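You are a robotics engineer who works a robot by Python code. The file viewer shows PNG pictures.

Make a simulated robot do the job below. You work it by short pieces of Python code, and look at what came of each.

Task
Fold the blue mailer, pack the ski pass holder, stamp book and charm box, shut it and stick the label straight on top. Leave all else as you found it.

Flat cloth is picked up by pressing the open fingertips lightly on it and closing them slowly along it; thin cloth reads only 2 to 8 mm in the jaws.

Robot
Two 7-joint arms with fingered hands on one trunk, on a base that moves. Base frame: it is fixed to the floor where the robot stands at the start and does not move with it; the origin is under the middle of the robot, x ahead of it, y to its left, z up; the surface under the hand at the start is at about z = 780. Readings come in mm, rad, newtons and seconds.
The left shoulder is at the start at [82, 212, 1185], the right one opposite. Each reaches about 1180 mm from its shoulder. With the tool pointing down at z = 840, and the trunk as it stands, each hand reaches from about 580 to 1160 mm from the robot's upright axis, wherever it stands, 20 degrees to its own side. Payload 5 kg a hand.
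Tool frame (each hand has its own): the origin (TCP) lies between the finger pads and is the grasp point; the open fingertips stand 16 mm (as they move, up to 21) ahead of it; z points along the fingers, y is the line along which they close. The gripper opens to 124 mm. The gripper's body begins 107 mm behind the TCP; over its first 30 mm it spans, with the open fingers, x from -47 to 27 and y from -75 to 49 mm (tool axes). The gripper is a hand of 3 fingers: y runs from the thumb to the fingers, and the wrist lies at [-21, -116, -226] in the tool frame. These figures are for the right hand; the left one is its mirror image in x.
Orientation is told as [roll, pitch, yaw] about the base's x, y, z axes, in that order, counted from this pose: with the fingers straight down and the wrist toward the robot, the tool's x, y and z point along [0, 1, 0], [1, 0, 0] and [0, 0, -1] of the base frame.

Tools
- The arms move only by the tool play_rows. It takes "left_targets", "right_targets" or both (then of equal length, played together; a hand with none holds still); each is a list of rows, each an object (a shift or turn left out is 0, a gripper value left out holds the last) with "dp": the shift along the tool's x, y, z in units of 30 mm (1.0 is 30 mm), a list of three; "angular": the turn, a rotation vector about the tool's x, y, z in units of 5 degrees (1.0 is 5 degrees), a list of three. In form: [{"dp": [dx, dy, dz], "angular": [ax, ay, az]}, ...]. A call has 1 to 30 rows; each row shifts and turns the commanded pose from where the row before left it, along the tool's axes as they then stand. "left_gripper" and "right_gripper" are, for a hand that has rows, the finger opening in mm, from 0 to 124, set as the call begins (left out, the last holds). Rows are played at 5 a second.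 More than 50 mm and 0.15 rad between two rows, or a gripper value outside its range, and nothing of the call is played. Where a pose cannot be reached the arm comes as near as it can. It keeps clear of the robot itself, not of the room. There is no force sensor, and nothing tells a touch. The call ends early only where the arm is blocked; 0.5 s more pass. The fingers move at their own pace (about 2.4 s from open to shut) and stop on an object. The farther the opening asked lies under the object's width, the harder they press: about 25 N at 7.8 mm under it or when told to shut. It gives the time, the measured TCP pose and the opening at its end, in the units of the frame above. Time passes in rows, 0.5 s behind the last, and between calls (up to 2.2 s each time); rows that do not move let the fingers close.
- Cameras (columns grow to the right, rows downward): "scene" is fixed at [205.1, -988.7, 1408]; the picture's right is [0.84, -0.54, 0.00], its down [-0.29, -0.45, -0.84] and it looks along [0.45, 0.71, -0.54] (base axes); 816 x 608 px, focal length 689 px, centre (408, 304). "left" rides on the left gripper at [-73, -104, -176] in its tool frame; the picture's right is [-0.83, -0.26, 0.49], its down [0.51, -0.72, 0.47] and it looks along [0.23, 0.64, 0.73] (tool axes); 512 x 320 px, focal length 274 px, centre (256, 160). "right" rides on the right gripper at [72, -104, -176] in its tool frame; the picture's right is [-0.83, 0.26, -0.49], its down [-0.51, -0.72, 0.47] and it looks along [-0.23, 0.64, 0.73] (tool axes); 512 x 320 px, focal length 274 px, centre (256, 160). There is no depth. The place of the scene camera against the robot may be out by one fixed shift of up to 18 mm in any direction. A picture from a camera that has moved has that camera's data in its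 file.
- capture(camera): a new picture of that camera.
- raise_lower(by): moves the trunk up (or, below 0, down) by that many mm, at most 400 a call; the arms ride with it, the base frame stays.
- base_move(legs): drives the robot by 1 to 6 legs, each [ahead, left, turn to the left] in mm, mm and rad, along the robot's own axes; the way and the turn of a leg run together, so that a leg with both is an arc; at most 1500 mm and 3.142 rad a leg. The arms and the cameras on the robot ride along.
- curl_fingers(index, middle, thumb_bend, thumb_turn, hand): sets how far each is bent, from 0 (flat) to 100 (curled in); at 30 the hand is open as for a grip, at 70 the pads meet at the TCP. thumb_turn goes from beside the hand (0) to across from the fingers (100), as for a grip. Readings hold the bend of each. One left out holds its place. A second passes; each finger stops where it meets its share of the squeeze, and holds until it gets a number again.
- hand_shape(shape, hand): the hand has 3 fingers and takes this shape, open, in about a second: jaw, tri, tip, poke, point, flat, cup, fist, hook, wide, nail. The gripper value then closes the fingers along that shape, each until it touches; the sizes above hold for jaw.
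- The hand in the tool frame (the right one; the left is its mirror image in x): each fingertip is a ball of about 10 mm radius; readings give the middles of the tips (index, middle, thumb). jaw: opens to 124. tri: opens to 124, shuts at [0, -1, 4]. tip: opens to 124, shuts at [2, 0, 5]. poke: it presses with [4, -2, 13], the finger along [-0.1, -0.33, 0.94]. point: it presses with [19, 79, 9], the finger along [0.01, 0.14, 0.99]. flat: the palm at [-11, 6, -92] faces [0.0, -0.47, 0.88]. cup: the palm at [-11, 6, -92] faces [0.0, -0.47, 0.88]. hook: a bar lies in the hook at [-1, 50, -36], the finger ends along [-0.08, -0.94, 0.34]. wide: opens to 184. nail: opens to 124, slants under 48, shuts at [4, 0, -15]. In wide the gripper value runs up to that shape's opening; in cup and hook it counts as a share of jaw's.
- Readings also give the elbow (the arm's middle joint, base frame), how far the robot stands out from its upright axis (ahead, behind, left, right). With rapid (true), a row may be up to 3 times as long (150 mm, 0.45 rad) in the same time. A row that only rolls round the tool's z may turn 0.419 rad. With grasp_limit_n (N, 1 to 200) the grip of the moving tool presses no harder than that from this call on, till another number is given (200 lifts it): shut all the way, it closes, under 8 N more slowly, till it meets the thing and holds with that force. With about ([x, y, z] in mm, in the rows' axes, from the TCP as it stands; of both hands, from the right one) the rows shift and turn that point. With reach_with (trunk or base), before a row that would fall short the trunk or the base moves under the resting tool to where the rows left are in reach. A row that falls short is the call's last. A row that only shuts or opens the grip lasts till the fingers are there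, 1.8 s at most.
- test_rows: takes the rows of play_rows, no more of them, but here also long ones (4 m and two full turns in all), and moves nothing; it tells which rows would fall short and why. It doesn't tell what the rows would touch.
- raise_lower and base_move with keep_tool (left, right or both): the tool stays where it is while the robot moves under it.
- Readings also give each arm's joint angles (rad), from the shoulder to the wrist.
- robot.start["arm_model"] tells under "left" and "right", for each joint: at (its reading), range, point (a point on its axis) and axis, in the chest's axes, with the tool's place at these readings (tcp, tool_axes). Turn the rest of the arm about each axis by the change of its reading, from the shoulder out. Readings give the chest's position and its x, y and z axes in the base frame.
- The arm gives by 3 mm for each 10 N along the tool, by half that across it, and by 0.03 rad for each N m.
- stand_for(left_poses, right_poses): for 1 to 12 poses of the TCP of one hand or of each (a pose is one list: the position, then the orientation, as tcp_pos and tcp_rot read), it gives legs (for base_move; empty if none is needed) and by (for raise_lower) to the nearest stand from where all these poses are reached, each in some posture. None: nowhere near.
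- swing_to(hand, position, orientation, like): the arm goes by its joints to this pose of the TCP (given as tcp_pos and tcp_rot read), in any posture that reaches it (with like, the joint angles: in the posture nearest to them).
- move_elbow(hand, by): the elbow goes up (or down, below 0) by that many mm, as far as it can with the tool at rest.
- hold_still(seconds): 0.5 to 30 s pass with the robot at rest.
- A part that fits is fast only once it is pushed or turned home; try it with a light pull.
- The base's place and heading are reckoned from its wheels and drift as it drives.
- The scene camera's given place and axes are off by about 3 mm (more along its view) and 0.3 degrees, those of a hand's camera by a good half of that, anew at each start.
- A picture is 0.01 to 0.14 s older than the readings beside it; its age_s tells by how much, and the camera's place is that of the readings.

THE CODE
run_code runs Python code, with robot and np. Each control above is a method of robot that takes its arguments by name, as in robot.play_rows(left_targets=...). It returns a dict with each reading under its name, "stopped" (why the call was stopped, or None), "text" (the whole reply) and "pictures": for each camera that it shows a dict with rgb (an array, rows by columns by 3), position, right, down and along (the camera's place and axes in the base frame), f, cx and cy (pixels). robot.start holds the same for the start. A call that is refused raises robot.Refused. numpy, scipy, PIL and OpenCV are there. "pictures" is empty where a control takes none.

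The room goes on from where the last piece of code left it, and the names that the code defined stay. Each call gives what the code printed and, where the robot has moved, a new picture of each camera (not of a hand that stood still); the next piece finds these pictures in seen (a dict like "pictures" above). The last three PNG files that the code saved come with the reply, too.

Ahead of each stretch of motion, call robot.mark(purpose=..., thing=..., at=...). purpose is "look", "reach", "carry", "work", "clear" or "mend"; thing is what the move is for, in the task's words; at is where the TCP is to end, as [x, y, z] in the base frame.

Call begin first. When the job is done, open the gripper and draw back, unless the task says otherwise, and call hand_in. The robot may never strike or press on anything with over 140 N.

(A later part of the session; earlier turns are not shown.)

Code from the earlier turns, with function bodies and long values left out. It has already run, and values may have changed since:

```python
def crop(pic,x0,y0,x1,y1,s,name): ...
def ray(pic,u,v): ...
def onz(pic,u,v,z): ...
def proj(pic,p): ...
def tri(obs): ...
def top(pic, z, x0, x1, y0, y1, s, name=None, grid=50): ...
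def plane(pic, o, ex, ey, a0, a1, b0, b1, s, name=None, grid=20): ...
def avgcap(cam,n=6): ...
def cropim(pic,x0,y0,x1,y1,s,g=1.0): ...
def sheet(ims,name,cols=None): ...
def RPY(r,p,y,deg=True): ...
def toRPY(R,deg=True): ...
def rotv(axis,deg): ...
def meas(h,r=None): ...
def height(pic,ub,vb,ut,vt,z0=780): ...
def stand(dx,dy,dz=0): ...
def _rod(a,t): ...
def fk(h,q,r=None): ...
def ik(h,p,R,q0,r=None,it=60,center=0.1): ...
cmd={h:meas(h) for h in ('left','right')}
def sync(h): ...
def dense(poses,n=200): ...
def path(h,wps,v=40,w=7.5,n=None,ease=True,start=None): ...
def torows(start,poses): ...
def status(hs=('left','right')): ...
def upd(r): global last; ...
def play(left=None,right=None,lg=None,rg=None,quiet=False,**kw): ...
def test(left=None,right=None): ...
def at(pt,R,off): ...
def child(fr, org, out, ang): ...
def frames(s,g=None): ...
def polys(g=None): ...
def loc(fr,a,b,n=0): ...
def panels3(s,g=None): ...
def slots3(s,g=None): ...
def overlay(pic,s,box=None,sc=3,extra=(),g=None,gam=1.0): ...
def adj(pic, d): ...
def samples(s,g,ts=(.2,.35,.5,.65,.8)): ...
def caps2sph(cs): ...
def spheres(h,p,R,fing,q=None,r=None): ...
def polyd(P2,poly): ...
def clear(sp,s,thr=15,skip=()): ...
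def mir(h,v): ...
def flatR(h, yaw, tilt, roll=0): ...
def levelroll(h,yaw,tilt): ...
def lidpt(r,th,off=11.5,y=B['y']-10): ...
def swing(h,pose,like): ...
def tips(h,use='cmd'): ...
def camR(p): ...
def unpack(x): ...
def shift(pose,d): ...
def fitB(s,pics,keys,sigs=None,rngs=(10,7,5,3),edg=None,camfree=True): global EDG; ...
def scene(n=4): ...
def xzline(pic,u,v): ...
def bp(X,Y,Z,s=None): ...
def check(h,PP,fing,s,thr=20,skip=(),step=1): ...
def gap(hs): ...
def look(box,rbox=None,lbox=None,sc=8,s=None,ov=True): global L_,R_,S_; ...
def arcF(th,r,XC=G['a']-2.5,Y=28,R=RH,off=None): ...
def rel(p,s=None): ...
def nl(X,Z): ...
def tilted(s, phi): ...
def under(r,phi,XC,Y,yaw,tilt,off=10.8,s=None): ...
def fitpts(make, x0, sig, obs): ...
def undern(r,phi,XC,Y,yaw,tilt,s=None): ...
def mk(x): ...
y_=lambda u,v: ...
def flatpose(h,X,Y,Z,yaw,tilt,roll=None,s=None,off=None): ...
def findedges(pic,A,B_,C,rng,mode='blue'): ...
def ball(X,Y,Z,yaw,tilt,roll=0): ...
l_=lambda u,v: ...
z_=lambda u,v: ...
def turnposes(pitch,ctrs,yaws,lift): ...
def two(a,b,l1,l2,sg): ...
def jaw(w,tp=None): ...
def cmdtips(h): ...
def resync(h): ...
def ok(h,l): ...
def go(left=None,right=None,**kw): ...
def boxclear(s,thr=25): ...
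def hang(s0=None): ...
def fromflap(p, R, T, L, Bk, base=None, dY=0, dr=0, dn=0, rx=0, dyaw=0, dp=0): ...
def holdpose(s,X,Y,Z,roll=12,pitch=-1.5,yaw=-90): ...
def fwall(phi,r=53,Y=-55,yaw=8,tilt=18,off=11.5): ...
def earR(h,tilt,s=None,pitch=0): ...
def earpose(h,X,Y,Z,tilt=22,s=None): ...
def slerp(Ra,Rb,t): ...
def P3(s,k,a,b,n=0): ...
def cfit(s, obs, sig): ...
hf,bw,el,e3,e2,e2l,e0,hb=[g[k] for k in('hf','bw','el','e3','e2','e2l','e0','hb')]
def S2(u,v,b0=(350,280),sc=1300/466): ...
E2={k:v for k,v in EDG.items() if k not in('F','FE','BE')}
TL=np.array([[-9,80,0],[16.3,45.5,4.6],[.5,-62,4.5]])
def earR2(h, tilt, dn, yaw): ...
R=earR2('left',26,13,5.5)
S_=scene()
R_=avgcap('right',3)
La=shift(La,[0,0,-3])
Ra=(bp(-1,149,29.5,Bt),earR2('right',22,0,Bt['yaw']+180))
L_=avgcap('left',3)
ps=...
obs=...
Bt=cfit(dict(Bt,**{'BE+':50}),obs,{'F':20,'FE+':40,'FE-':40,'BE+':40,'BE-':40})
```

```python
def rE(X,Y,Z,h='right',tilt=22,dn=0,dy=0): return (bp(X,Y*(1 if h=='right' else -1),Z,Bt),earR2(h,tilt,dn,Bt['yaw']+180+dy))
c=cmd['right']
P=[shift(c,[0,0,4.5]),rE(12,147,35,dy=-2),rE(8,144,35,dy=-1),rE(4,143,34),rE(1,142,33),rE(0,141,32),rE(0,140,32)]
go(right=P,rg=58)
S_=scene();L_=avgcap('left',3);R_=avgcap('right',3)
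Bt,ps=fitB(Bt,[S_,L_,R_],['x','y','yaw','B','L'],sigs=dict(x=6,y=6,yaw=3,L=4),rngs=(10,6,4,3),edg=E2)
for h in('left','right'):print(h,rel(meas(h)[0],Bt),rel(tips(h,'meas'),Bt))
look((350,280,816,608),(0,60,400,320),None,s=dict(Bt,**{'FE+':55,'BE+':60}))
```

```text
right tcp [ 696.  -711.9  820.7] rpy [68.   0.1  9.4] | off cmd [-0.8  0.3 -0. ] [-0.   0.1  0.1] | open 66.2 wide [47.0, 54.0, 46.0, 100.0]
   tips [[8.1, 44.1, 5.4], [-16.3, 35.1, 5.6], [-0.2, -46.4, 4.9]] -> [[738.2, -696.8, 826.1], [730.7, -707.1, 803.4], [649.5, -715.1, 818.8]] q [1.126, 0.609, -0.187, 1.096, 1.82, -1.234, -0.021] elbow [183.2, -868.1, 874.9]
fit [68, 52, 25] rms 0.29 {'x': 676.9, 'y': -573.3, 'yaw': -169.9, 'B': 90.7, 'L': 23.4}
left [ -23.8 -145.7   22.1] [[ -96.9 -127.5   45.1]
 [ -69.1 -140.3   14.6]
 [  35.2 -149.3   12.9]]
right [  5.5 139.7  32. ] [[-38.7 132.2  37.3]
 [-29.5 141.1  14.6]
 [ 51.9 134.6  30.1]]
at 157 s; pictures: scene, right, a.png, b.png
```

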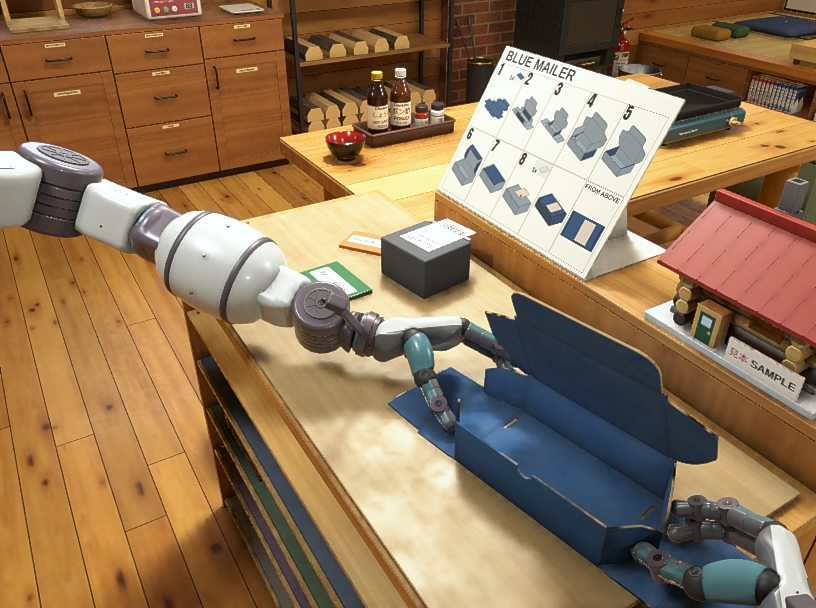

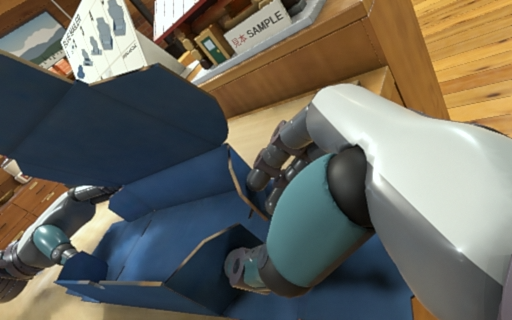

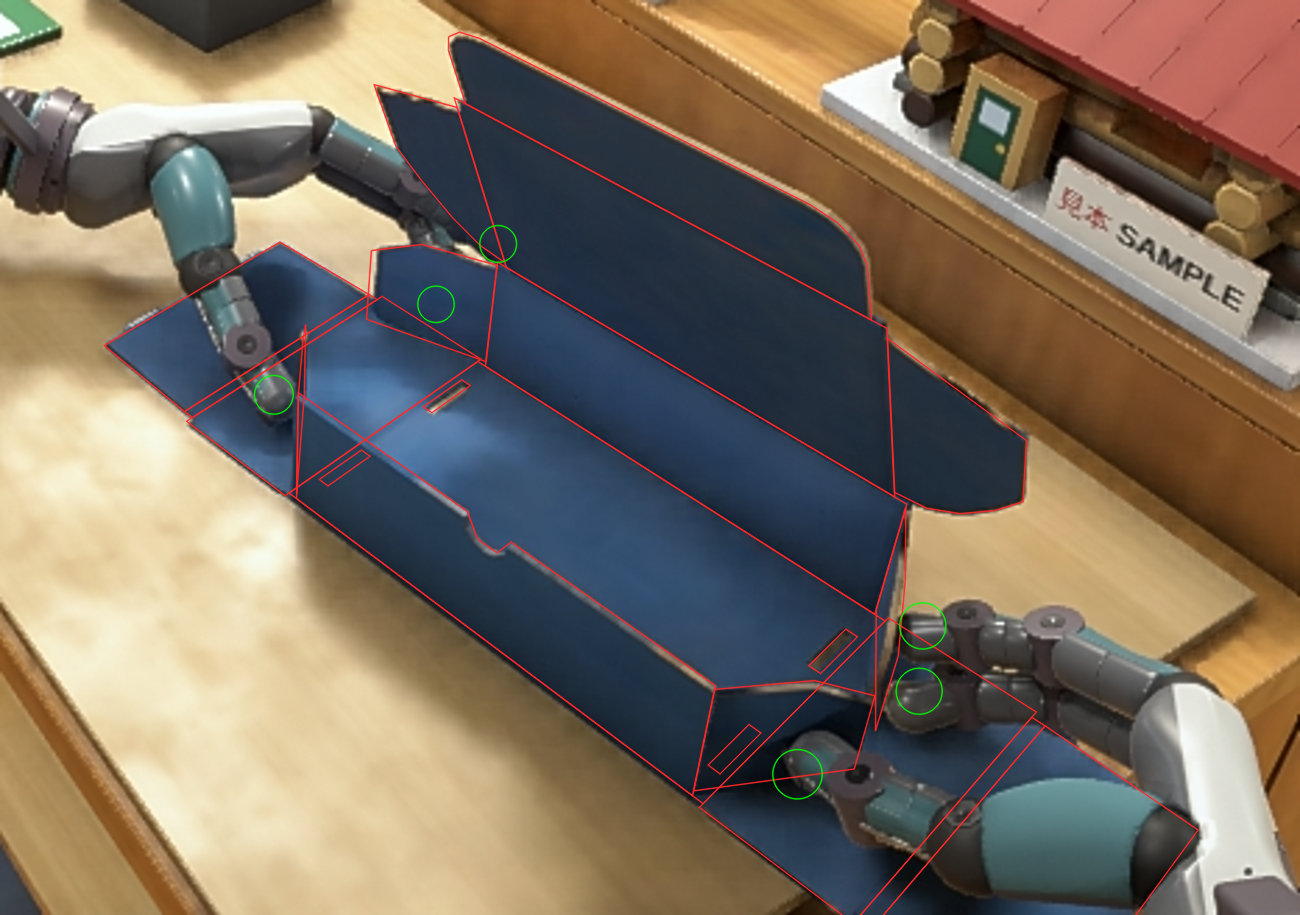

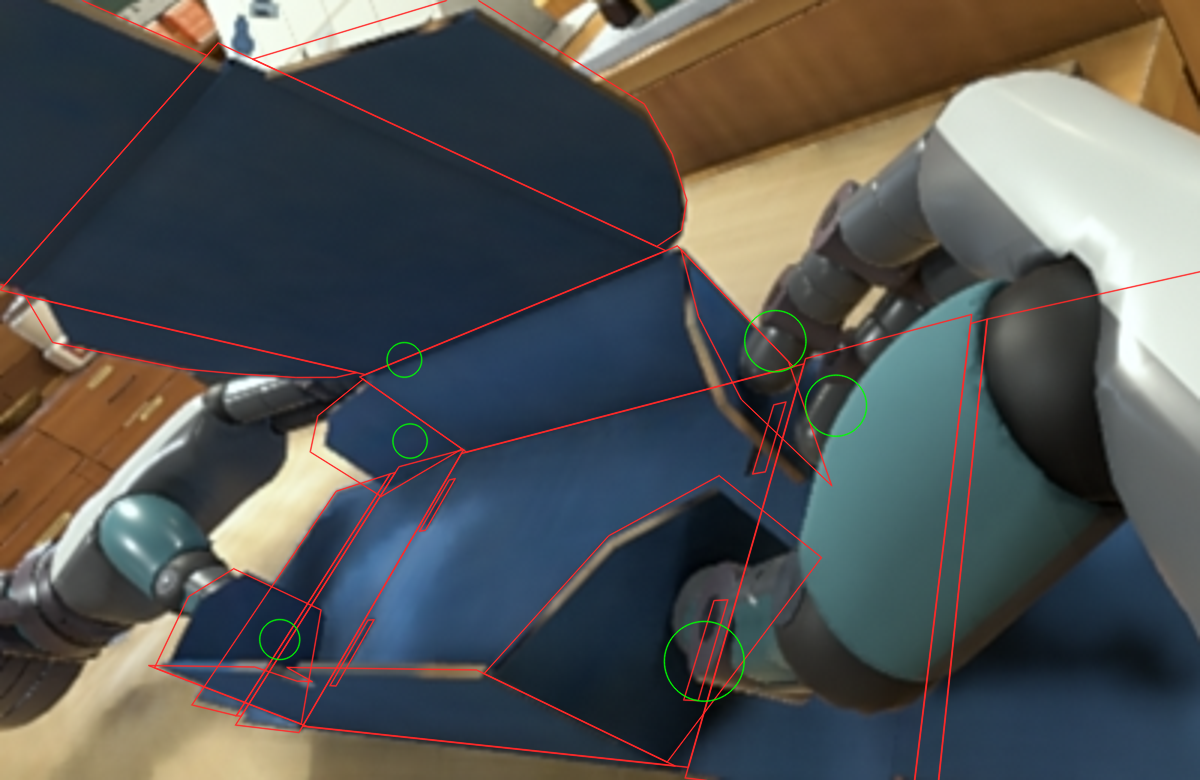

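```python
P=path('right',[rE(3,133,32),rE(0,120,31.5),rE(0,88,31)],v=5.5)
go(right=P,rg=44)
S_=scene();L_=avgcap('left',3);R_=avgcap('right',3)
Bt,ps=fitB(dict(Bt,B=84),[S_,L_,R_],['x','y','yaw','B','L'],sigs=dict(x=6,y=6,yaw=3,L=4),rngs=(12,8,6,4,3),edg=E2)
for h in('left','right'):print(h,rel(meas(h)[0],Bt),rel(tips(h,'meas'),Bt))
Bt.update({'FE+':130,'BE+':130,'F':82})
look((350,280,816,608),(0,60,400,320),(120,60,512,320),s=Bt)
```

```text
right tcp [ 694.  -658.   818.6] rpy [68.   0.1 10.3] | off cmd [ 1.6  2.  -1.3] [-0.1  0.1  0.1] | open 43.1 wide [56.0, 56.0, 56.0, 100.0]
   tips [[9.1, 30.6, 4.5], [-15.9, 31.3, 4.6], [0.6, -32.9, 4.3]] -> [[722.8, -645.1, 825.3], [725.1, -654.1, 802.1], [660.9, -659.7, 817.6]] q [1.094, 0.574, -0.208, 1.19, 1.782, -1.18, 0.038] elbow [178.2, -850.6, 861.1]
fit [78, 47, 34] rms 0.33 {'x': 677.1, 'y': -572.4, 'yaw': -169.6, 'B': 84.4, 'L': 25.4}
left [ -24.3 -144.7   22.1] [[ -97.3 -126.2   45. ]
 [ -69.6 -139.1   14.6]
 [  34.7 -148.6   12.8]]
right [-1.2 87.1 29.7] [[-31.9  79.6  36.3]
 [-32.5  89.   13.1]
 [ 31.7  82.8  28.7]]
at 159 s; pictures: scene, right, a.png, b.png, c.png
```

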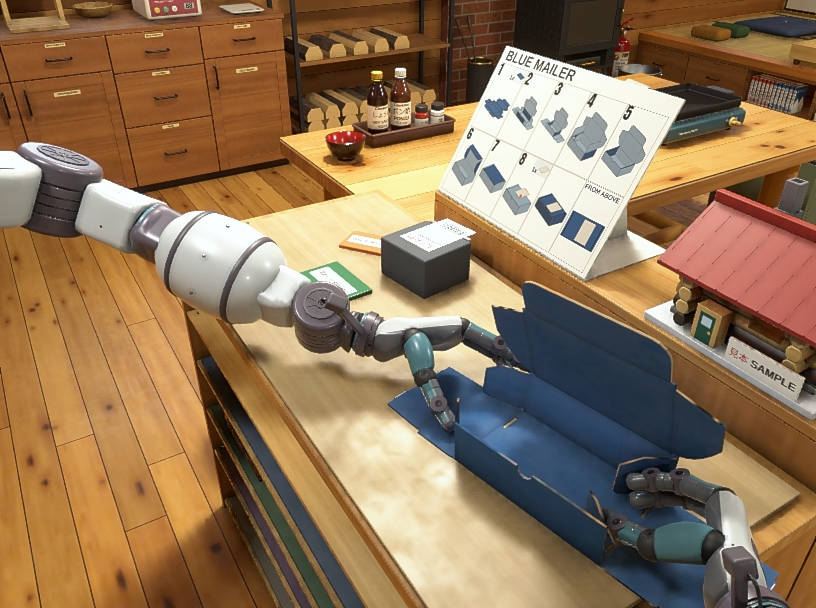

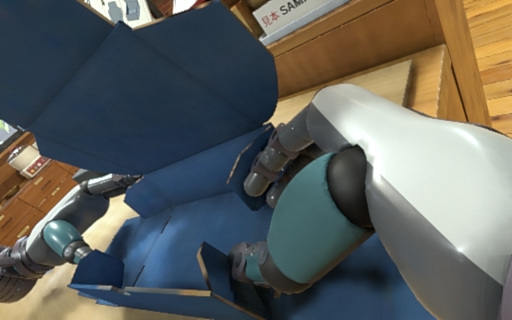

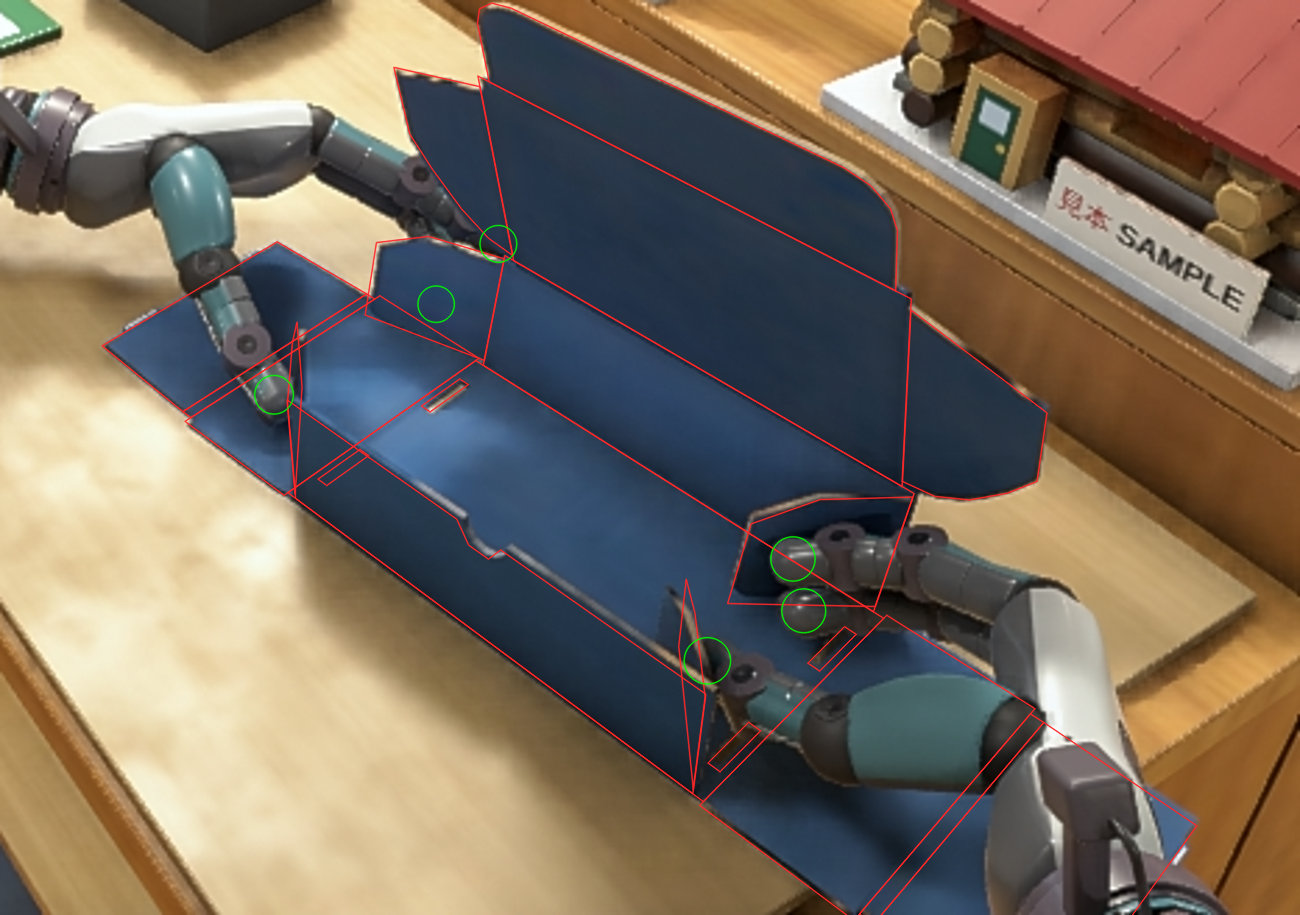

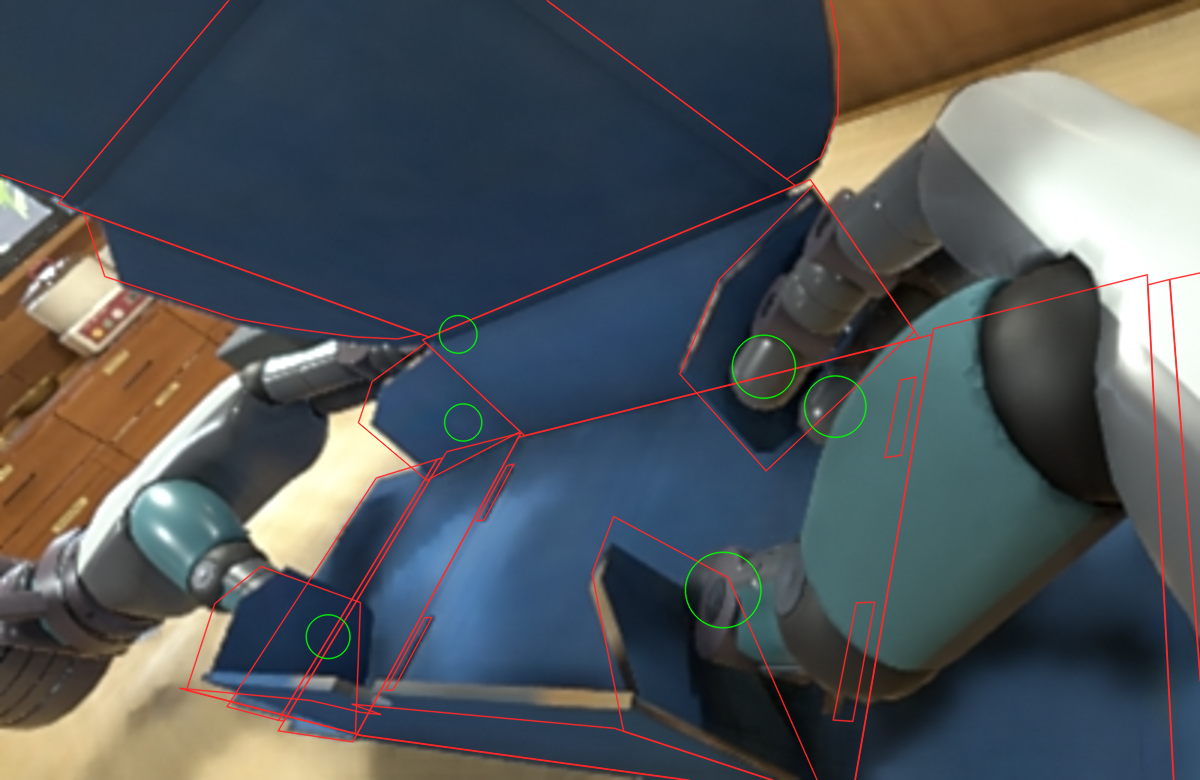

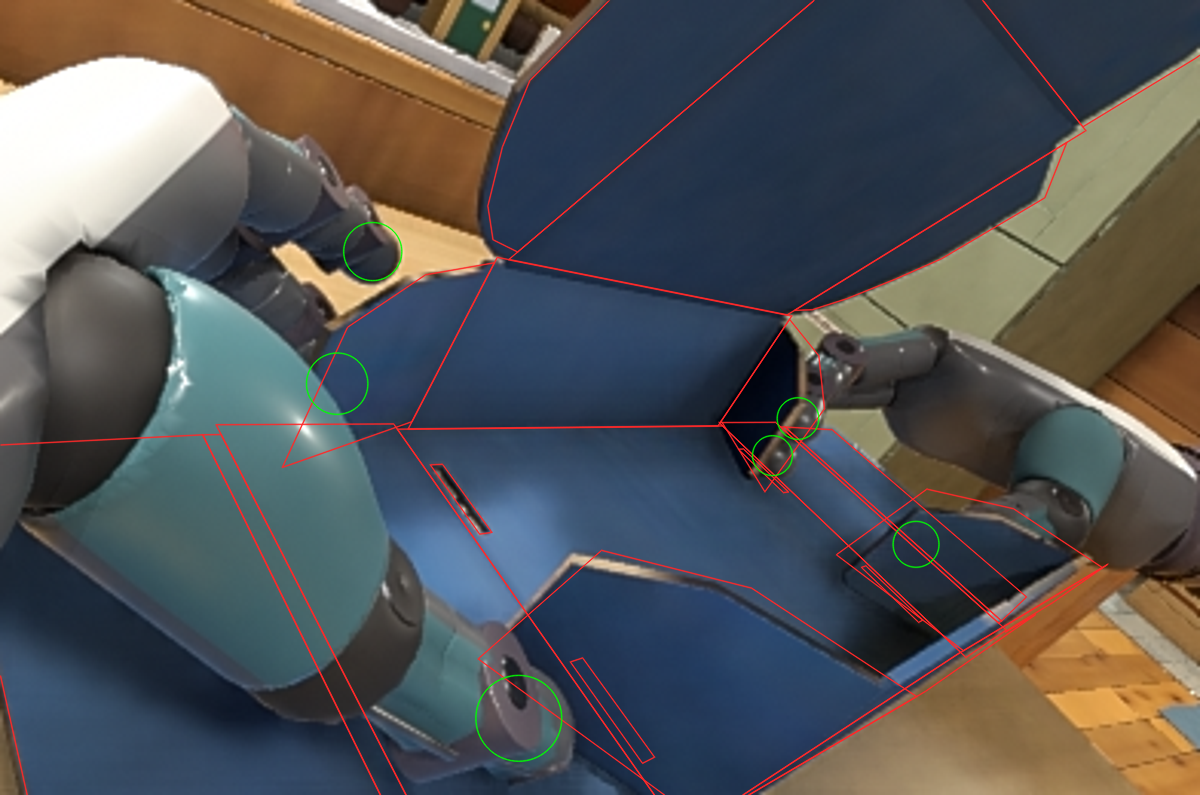

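```python
cr=cmd['right'];cl=cmd['left']
PRr=[shift(cr,[0,0,-4]),shift(cr,[0,0,-7.5])]
PL=[cl,shift(cl,[0,0,4])]+path('left',[rE(-18,146,30,'left',24,8,-4),rE(-1,145,31.5,'left')],n=5,start=shift(cl,[0,0,4]))
PL=PL[:2]+[shift(p,[0,-2.5,0]) for p in PL[2:]]
robot.mark(purpose='work',thing='blue mailer left ears',at=[float(v) for v in rE(0,88,31,'left')[0]])
go(left=PL,right=PRr)
S_=scene();L_=avgcap('left',3);R_=avgcap('right',3)
Bt,ps=fitB(Bt,[S_,L_,R_],['x','y','yaw','B','L'],sigs=dict(x=6,y=6,yaw=3,L=4),rngs=(12,8,6,4,3),edg=E2)
for h in('left','right'):print(h,rel(meas(h)[0],Bt),rel(tips(h,'meas'),Bt))
Bt.update({'FE+':135,'BE+':135,'F':86,'BE-':38,'FE-':32})
look((350,280,816,608),None,(120,60,512,320),s=Bt)
```

```text
left tcp [ 651.6 -431.4  821.8] rpy [-68.   -0.3  10.3] | off cmd [-0.2  0.9  0.4] [ 0.1 -0.3 -0.2] | open 123.9 fingers [28.0, 48.0, 35.0, 98.0]
   tips [[-9.1, 78.2, 1.0], [15.1, 44.1, 5.6], [-0.6, -61.2, 5.2]] -> [[729.3, -421.8, 830.3], [695.0, -423.1, 806.0], [592.3, -447.3, 820.0]] q [1.81, 0.723, -1.826, 1.761, 2.672, 0.41, 0.044] elbow [298.6, 115.4, 1065.0]
right tcp [ 692.7 -659.4  816.3] rpy [68.  -0.4 10.4] | off cmd [0.3 0.6 3.9] [ 0.1 -0.4  0.3] | open 42.9 wide [57.0, 57.0, 56.0, 100.0]
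   tips [[9.1, 30.6, 4.5], [-15.4, 30.2, 4.5], [0.6, -32.9, 4.3]] -> [[721.4, -646.4, 823.3], [722.8, -655.5, 800.5], [659.6, -661.2, 815.0]] q [1.094, 0.569, -0.202, 1.178, 1.785, -1.182, 0.019] elbow [178.6, -852.4, 857.0]
fit [84, 55, 31] rms 0.29 {'x': 657.4, 'y': -580.6, 'yaw': -164.0, 'B': 68.9, 'L': 38.7}
left [ -35.5 -145.2   31.9] [[-112.9 -133.2   40.3]
 [ -79.5 -141.2   16. ]
 [  25.9 -146.3   30.2]]
right [-12.3  85.3  27.3] [[-43.5  80.7  34.2]
 [-42.3  89.9  11.5]
 [ 20.   78.   26.1]]
at 162 s; pictures: scene, right, left, a.png, c.png
```

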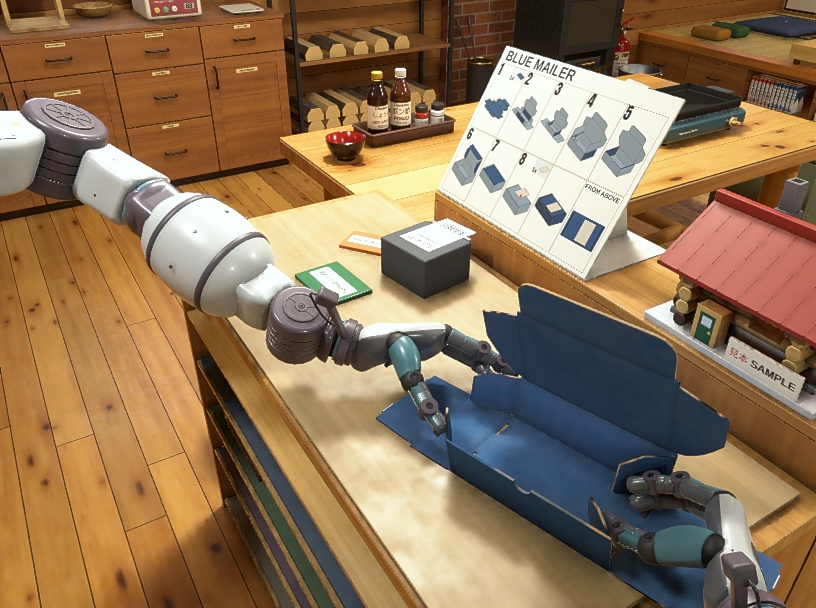

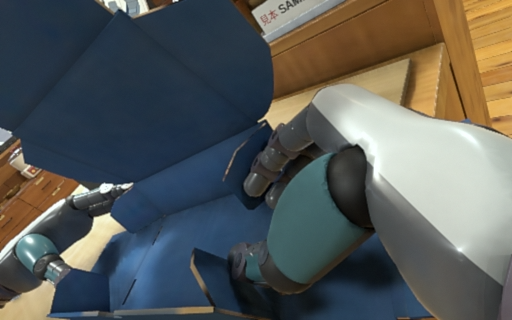

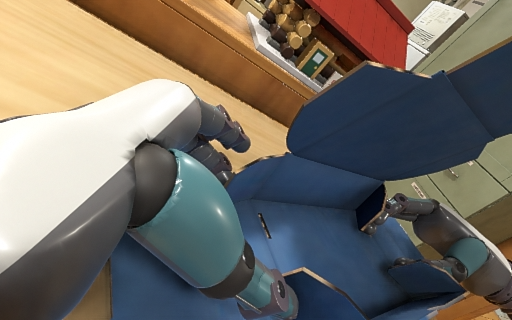

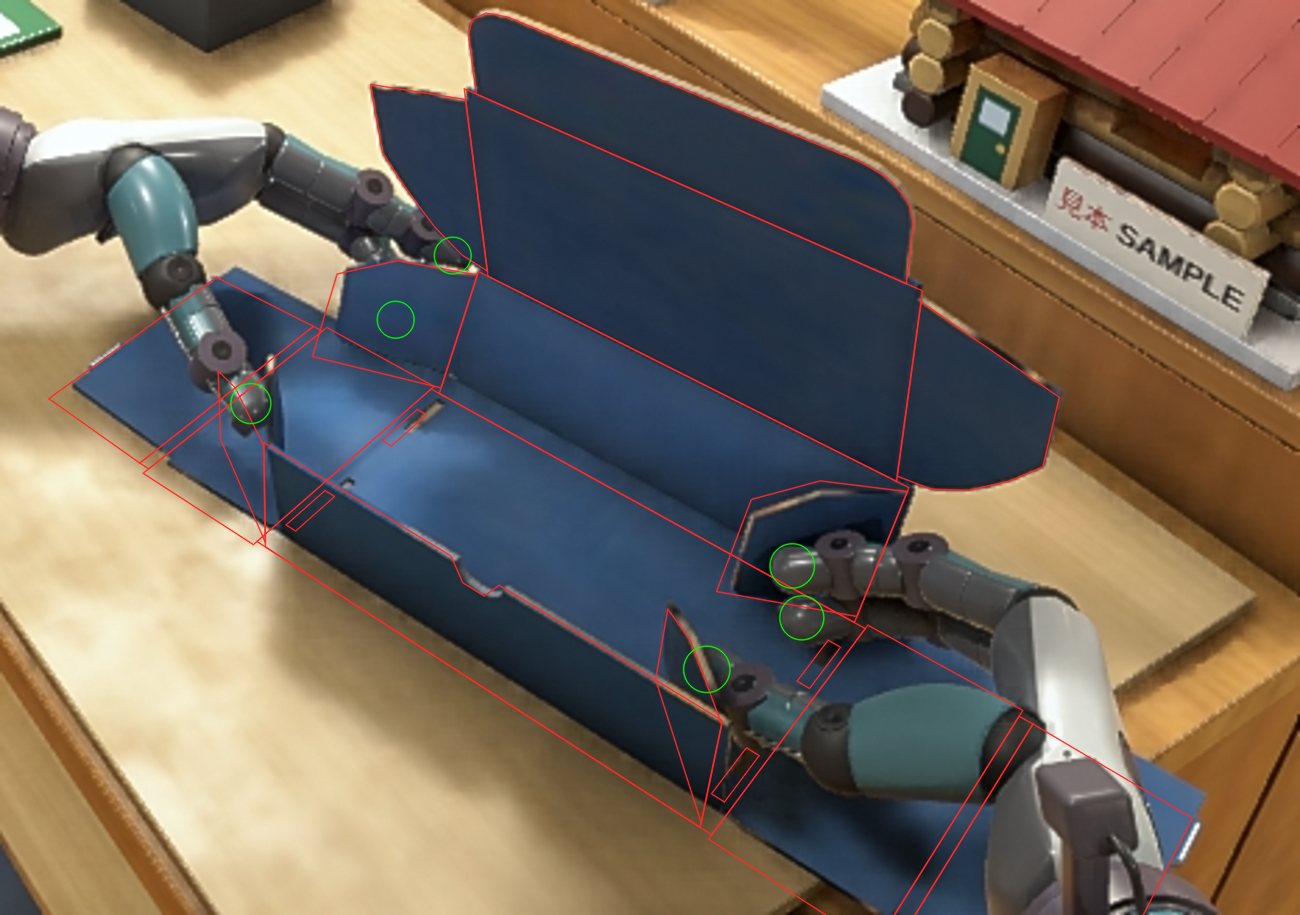

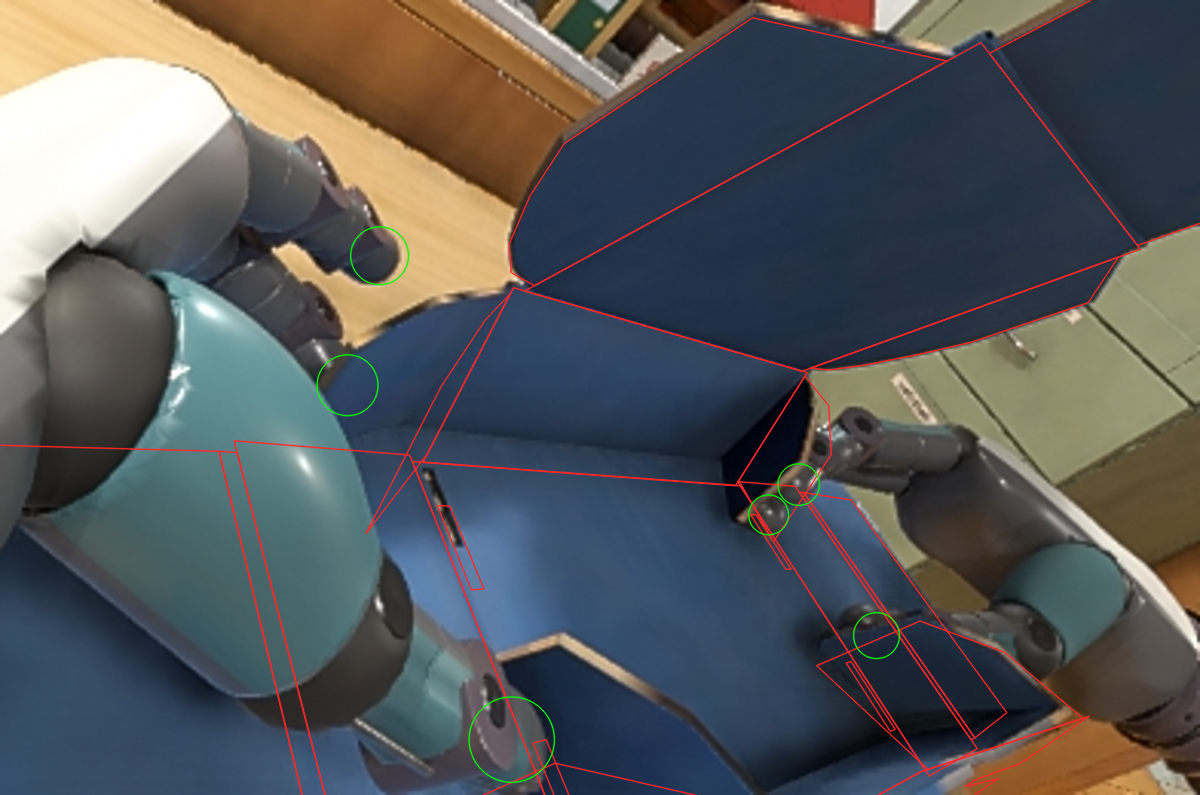

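```python
Bt,ps=fitB(dict(Bt,x=668,y=-576,yaw=-164,B=84,L=24.5),[S_,L_,R_],['x','y','yaw','B','L'],sigs=dict(x=6,y=6,yaw=3,L=.7),rngs=(8,6,4,3),edg=E2)
for h in('left','right'):print(h,rel(meas(h)[0],Bt),rel(tips(h,'meas'),Bt))
Bt.update({'FE+':133,'BE+':135,'F':80,'BE-':12,'FE-':48})
overlay(S_,Bt,(350,280,816,608),2.79).save('a.png');overlay(L_,Bt,(120,60,512,320),3).save('c.png')
```

```text
fit [81, 54, 33] rms 0.44 {'x': 669.1, 'y': -578.1, 'yaw': -164.4, 'B': 82.4, 'L': 25.6}
left [ -22.8 -146.1   31.9] [[-100.2 -134.5   40.3]
 [ -66.8 -142.4   16. ]
 [  38.6 -146.8   30.2]]
right [-0.9 84.5 27.3] [[-32.   79.7  34.2]
 [-30.9  88.9  11.6]
 [ 31.5  77.4  26.1]]
at 162 s; pictures: a.png, c.png
```

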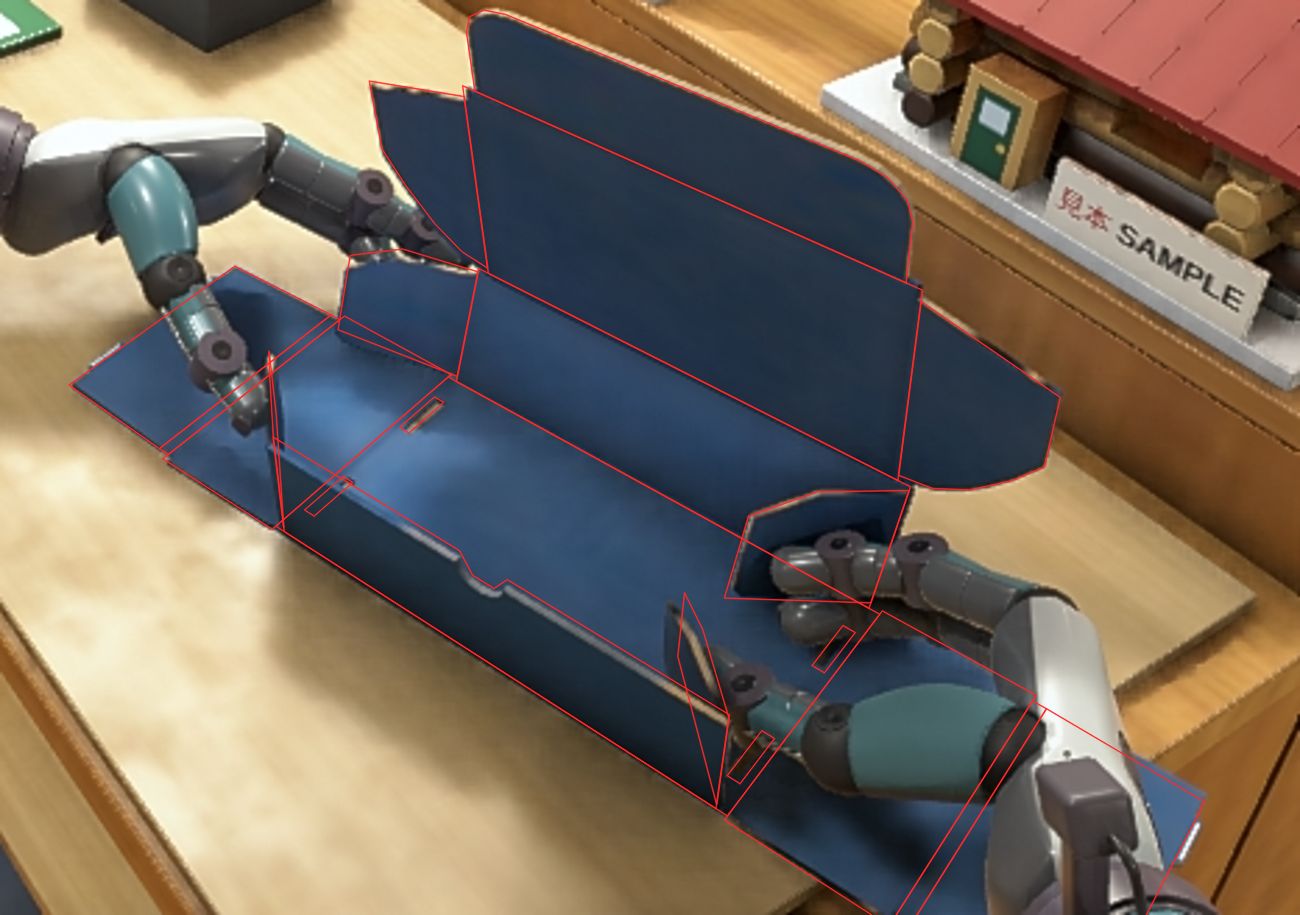

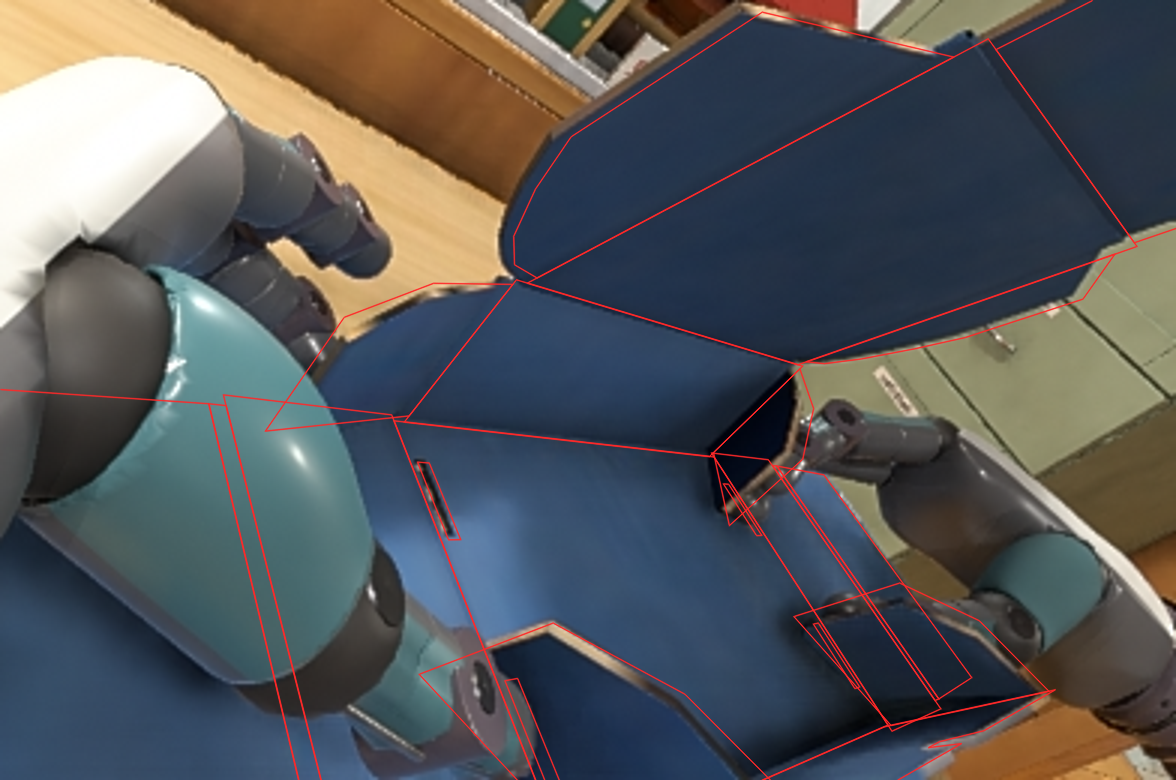

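```python
R=earR2('left',26,13,Bt['yaw']+180+3);La=at(bp(38.5,-143,4.5,Bt),R,TL[2]);La=shift(La,[0,-1.5,0]);print(rel(La[0]+TL@R.T,Bt),rel(La[0]+R@[21,-116,-226],Bt))
P=path('left',[La],n=6)
check('left',P,jaw(90),None,thr=10,skip=('mat',))
go(left=P,quiet=True)
upd(robot.curl_fingers(hand='left',middle=62));status()
S_=scene();L_=avgcap('left',3);R_=avgcap('right',3)
Bt,ps=fitB(Bt,[S_,L_,R_],['x','y','yaw','B','L'],sigs=dict(x=6,y=6,yaw=3,L=.7),rngs=(8,6,4,3),edg=E2)
for h in('left','right'):print(h,rel(meas(h)[0],Bt),rel(tips(h,'meas'),Bt))
Bt.update({'BE-':45})
look((350,280,816,608),None,(120,60,512,320),s=Bt)
```

```text
[[ -97.9 -134.8   43.3]
 [ -69.5 -143.3   12.2]
 [  38.9 -141.6    4.5]] [  98.3 -360.3   75.9]
4 [ 651.4 -434.9  810.4] 0.0 {('thumb', 'table'): 8.8}
5 [ 651.3 -435.2  809.3] 0.0 {('thumb', 'table'): 6.7}
left tcp [ 650.1 -432.1  811.3] rpy [-63.7 -11.3  12.7] | off cmd [-1.2  3.1  2. ] [-0.4  0.2 -0.2] | open 124.8 fingers [28.0, 50.0, 36.0, 96.0]
   tips [[-9.1, 78.2, 1.0], [14.8, 40.9, 5.9], [-5.4, -61.1, 4.2]] -> [[724.5, -420.4, 834.2], [692.0, -421.3, 803.8], [592.4, -451.4, 802.2]] q [1.789, 0.702, -1.845, 1.785, 2.581, 0.586, -0.061] elbow [298.7, 101.4, 1052.3]
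right tcp [ 692.5 -659.4  816.4] rpy [68.  -0.4 10.4] | off cmd [0.1 0.6 4. ] [ 0.1 -0.4  0.2] | open 42.9 wide [57.0, 57.0, 56.0, 100.0]
   tips [[9.1, 30.6, 4.5], [-15.4, 30.2, 4.5], [0.6, -32.9, 4.3]] -> [[721.2, -646.4, 823.4], [722.6, -655.5, 800.6], [659.4, -661.2, 815.1]] q [1.093, 0.569, -0.202, 1.178, 1.785, -1.182, 0.019] elbow [178.6, -852.4, 857.0]
fit [84, 51, 34] rms 0.44 {'x': 669.3, 'y': -578.2, 'yaw': -164.2, 'B': 82.8, 'L': 25.1}
left [ -21.2 -145.9   21.4] [[ -96.1 -137.1   44.2]
 [ -64.5 -144.9   13.8]
 [  39.5 -143.    12.4]]
right [-0.3 84.3 27.4] [[-31.4  79.6  34.3]
 [-30.3  88.8  11.7]
 [ 32.1  77.   26.2]]
at 164 s; pictures: scene, left, a.png, c.png
```

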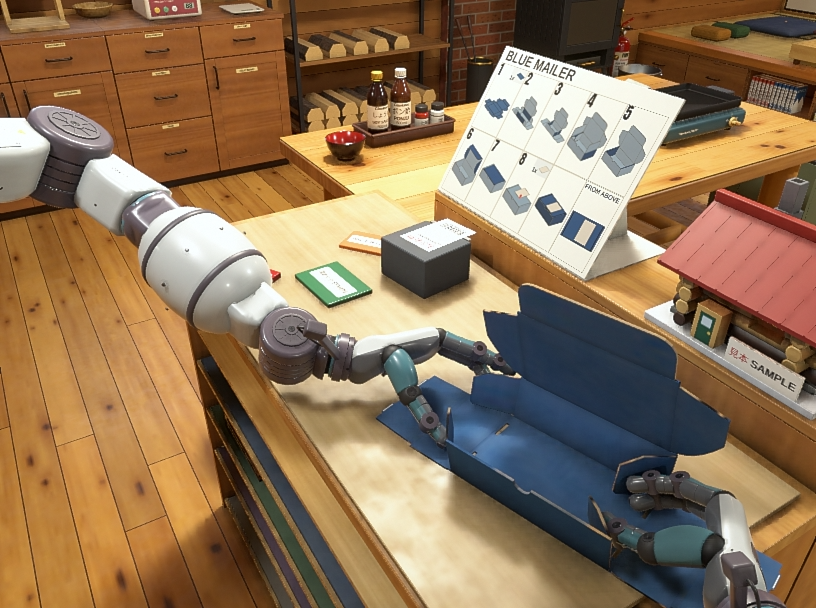

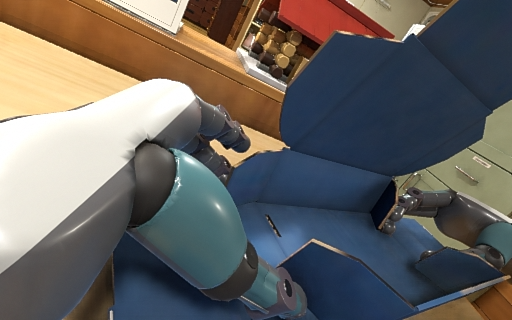

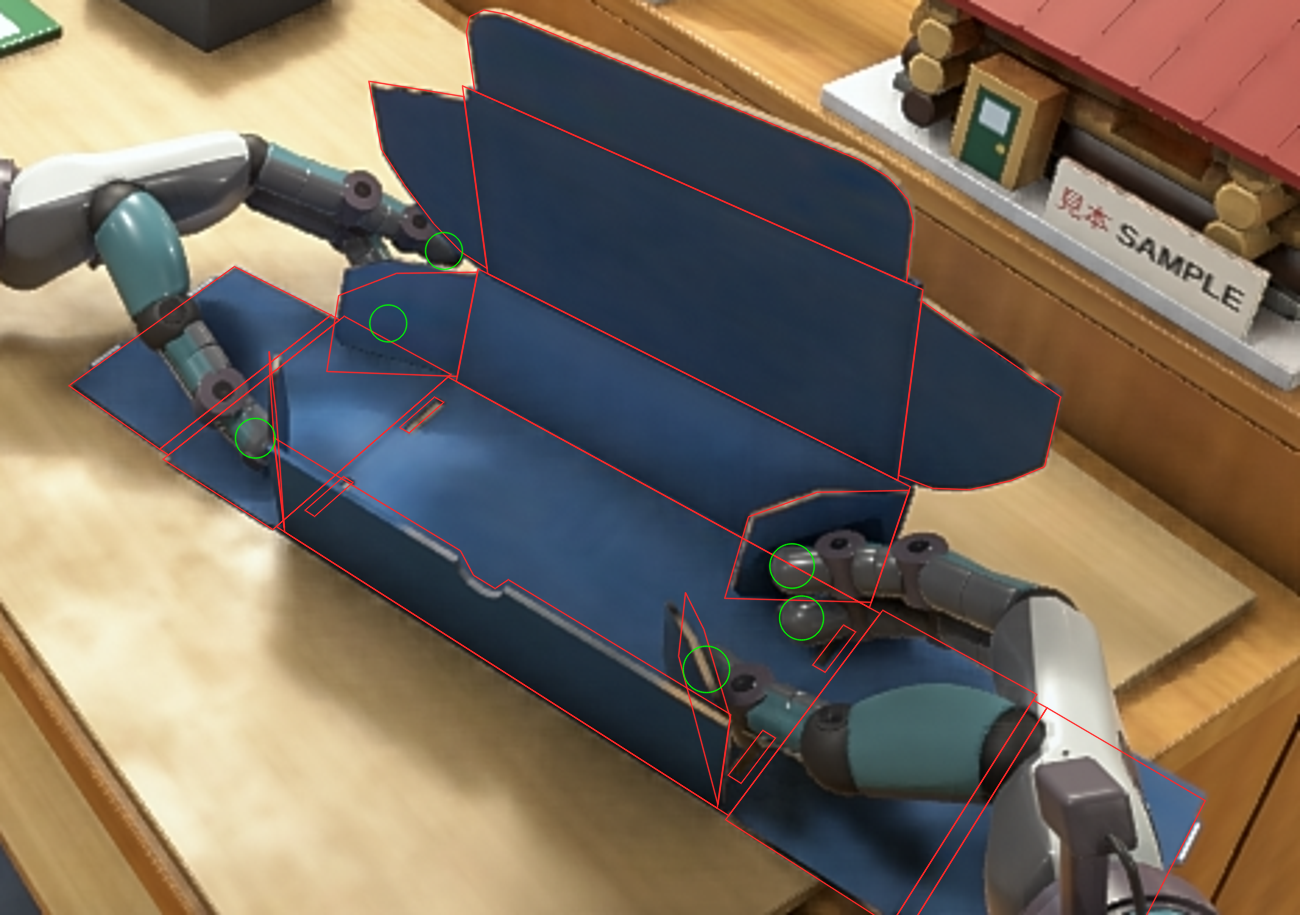

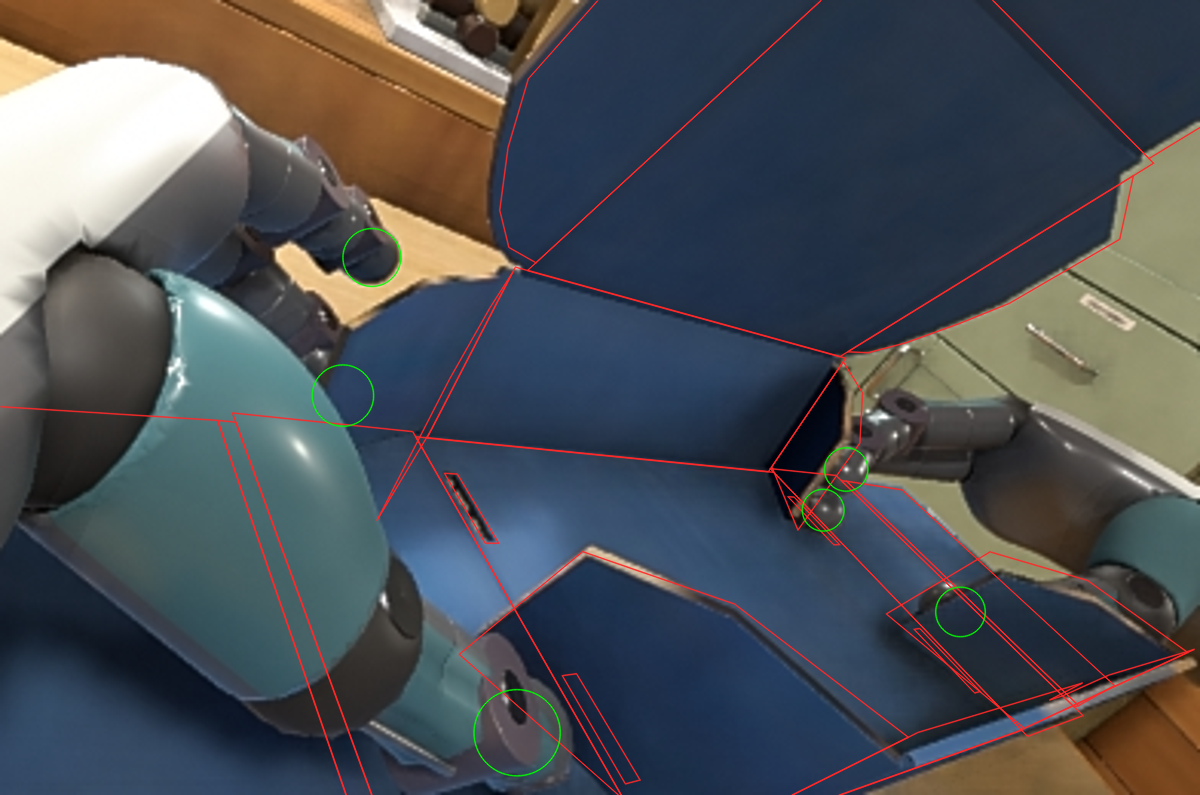

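```python
r=go(left=[cmd['left']],grasp_limit_n=60,quiet=True)
r=upd(robot.curl_fingers(hand='left',middle=62));status(['left']);print(r['text'][:900])
S_=scene();L_=avgcap('left',3)
for h in('left','right'):print(h,rel(meas(h)[0],Bt),rel(tips(h,'meas'),Bt))
look((350,280,816,608),None,(120,60,512,320),s=Bt)
```

```text
left tcp [ 650.1 -431.9  810.9] rpy [-63.8 -11.3  12.8] | off cmd [-1.2  3.3  1.6] [-0.4  0.2 -0.2] | open 129.1 fingers [24.0, 53.0, 37.0, 96.0]
   tips [[-11.1, 82.3, -1.0], [15.8, 35.2, 5.5], [-6.3, -61.6, 4.0]] -> [[727.7, -418.4, 837.3], [686.5, -421.5, 801.5], [591.9, -451.6, 802.6]] q [1.787, 0.702, -1.845, 1.785, 2.581, 0.588, -0.061] elbow [298.7, 101.4, 1052.3]
time: 165.9
left_tcp_pos: [650.1, -431.9, 810.9]
left_tcp_rot: [-1.113, -0.198, 0.223]
left_opening: 129.1
left_shape: fingers
left_bend: [24.0, 53.0, 37.0, 96.0]
left_fingertips: [[-11.1, 82.3, -1.0], [15.8, 35.2, 5.5], [-6.3, -61.6, 4.0]]
left_joint angles: [1.787, 0.702, -1.845, 1.785, 2.581, 0.588, -0.061]
left_elbow: [298.7, 101.4, 1052.3]
right_tcp_pos: [692.5, -659.4, 816.4]
right_tcp_rot: [1.187, -0.007, 0.181]
right_opening: 42.9
right_shape: wide
right_bend: [57.0, 57.0, 56.0, 100.0]
right_fingertips: [[9.1, 30.6, 4.5], [-15.4, 30.2, 4.5], [0.6, -32.9, 4.3]]
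right_joint angles: [1.093, 0.569, -0.202, 1.178, 1.785, -1.182, 0.019]
right_elbow: [178.6, -852.4, 857.0]
trunk travel left (down, up): [-379.0, 184.0]
robot x, y, heading: [-146.4, -387.8, -0.0]
stands out: [925.0, 278.0, 582.0, 596.0]
chest position: [-84.1, -385.5, 1194.9]
chest axes: [[0.8581, -0.0018, -0.5136], [0.00
left [ -21.3 -146.1   21. ] [[ -99.7 -138.1   47.3]
 [ -59.1 -146.2   11.6]
 [  40.1 -142.9   12.8]]
right [-0.3 84.3 27.4] [[-31.4  79.6  34.3]
 [-30.3  88.8  11.7]
 [ 32.1  77.   26.2]]
at 166 s; pictures: scene, left, a.png, c.png
```

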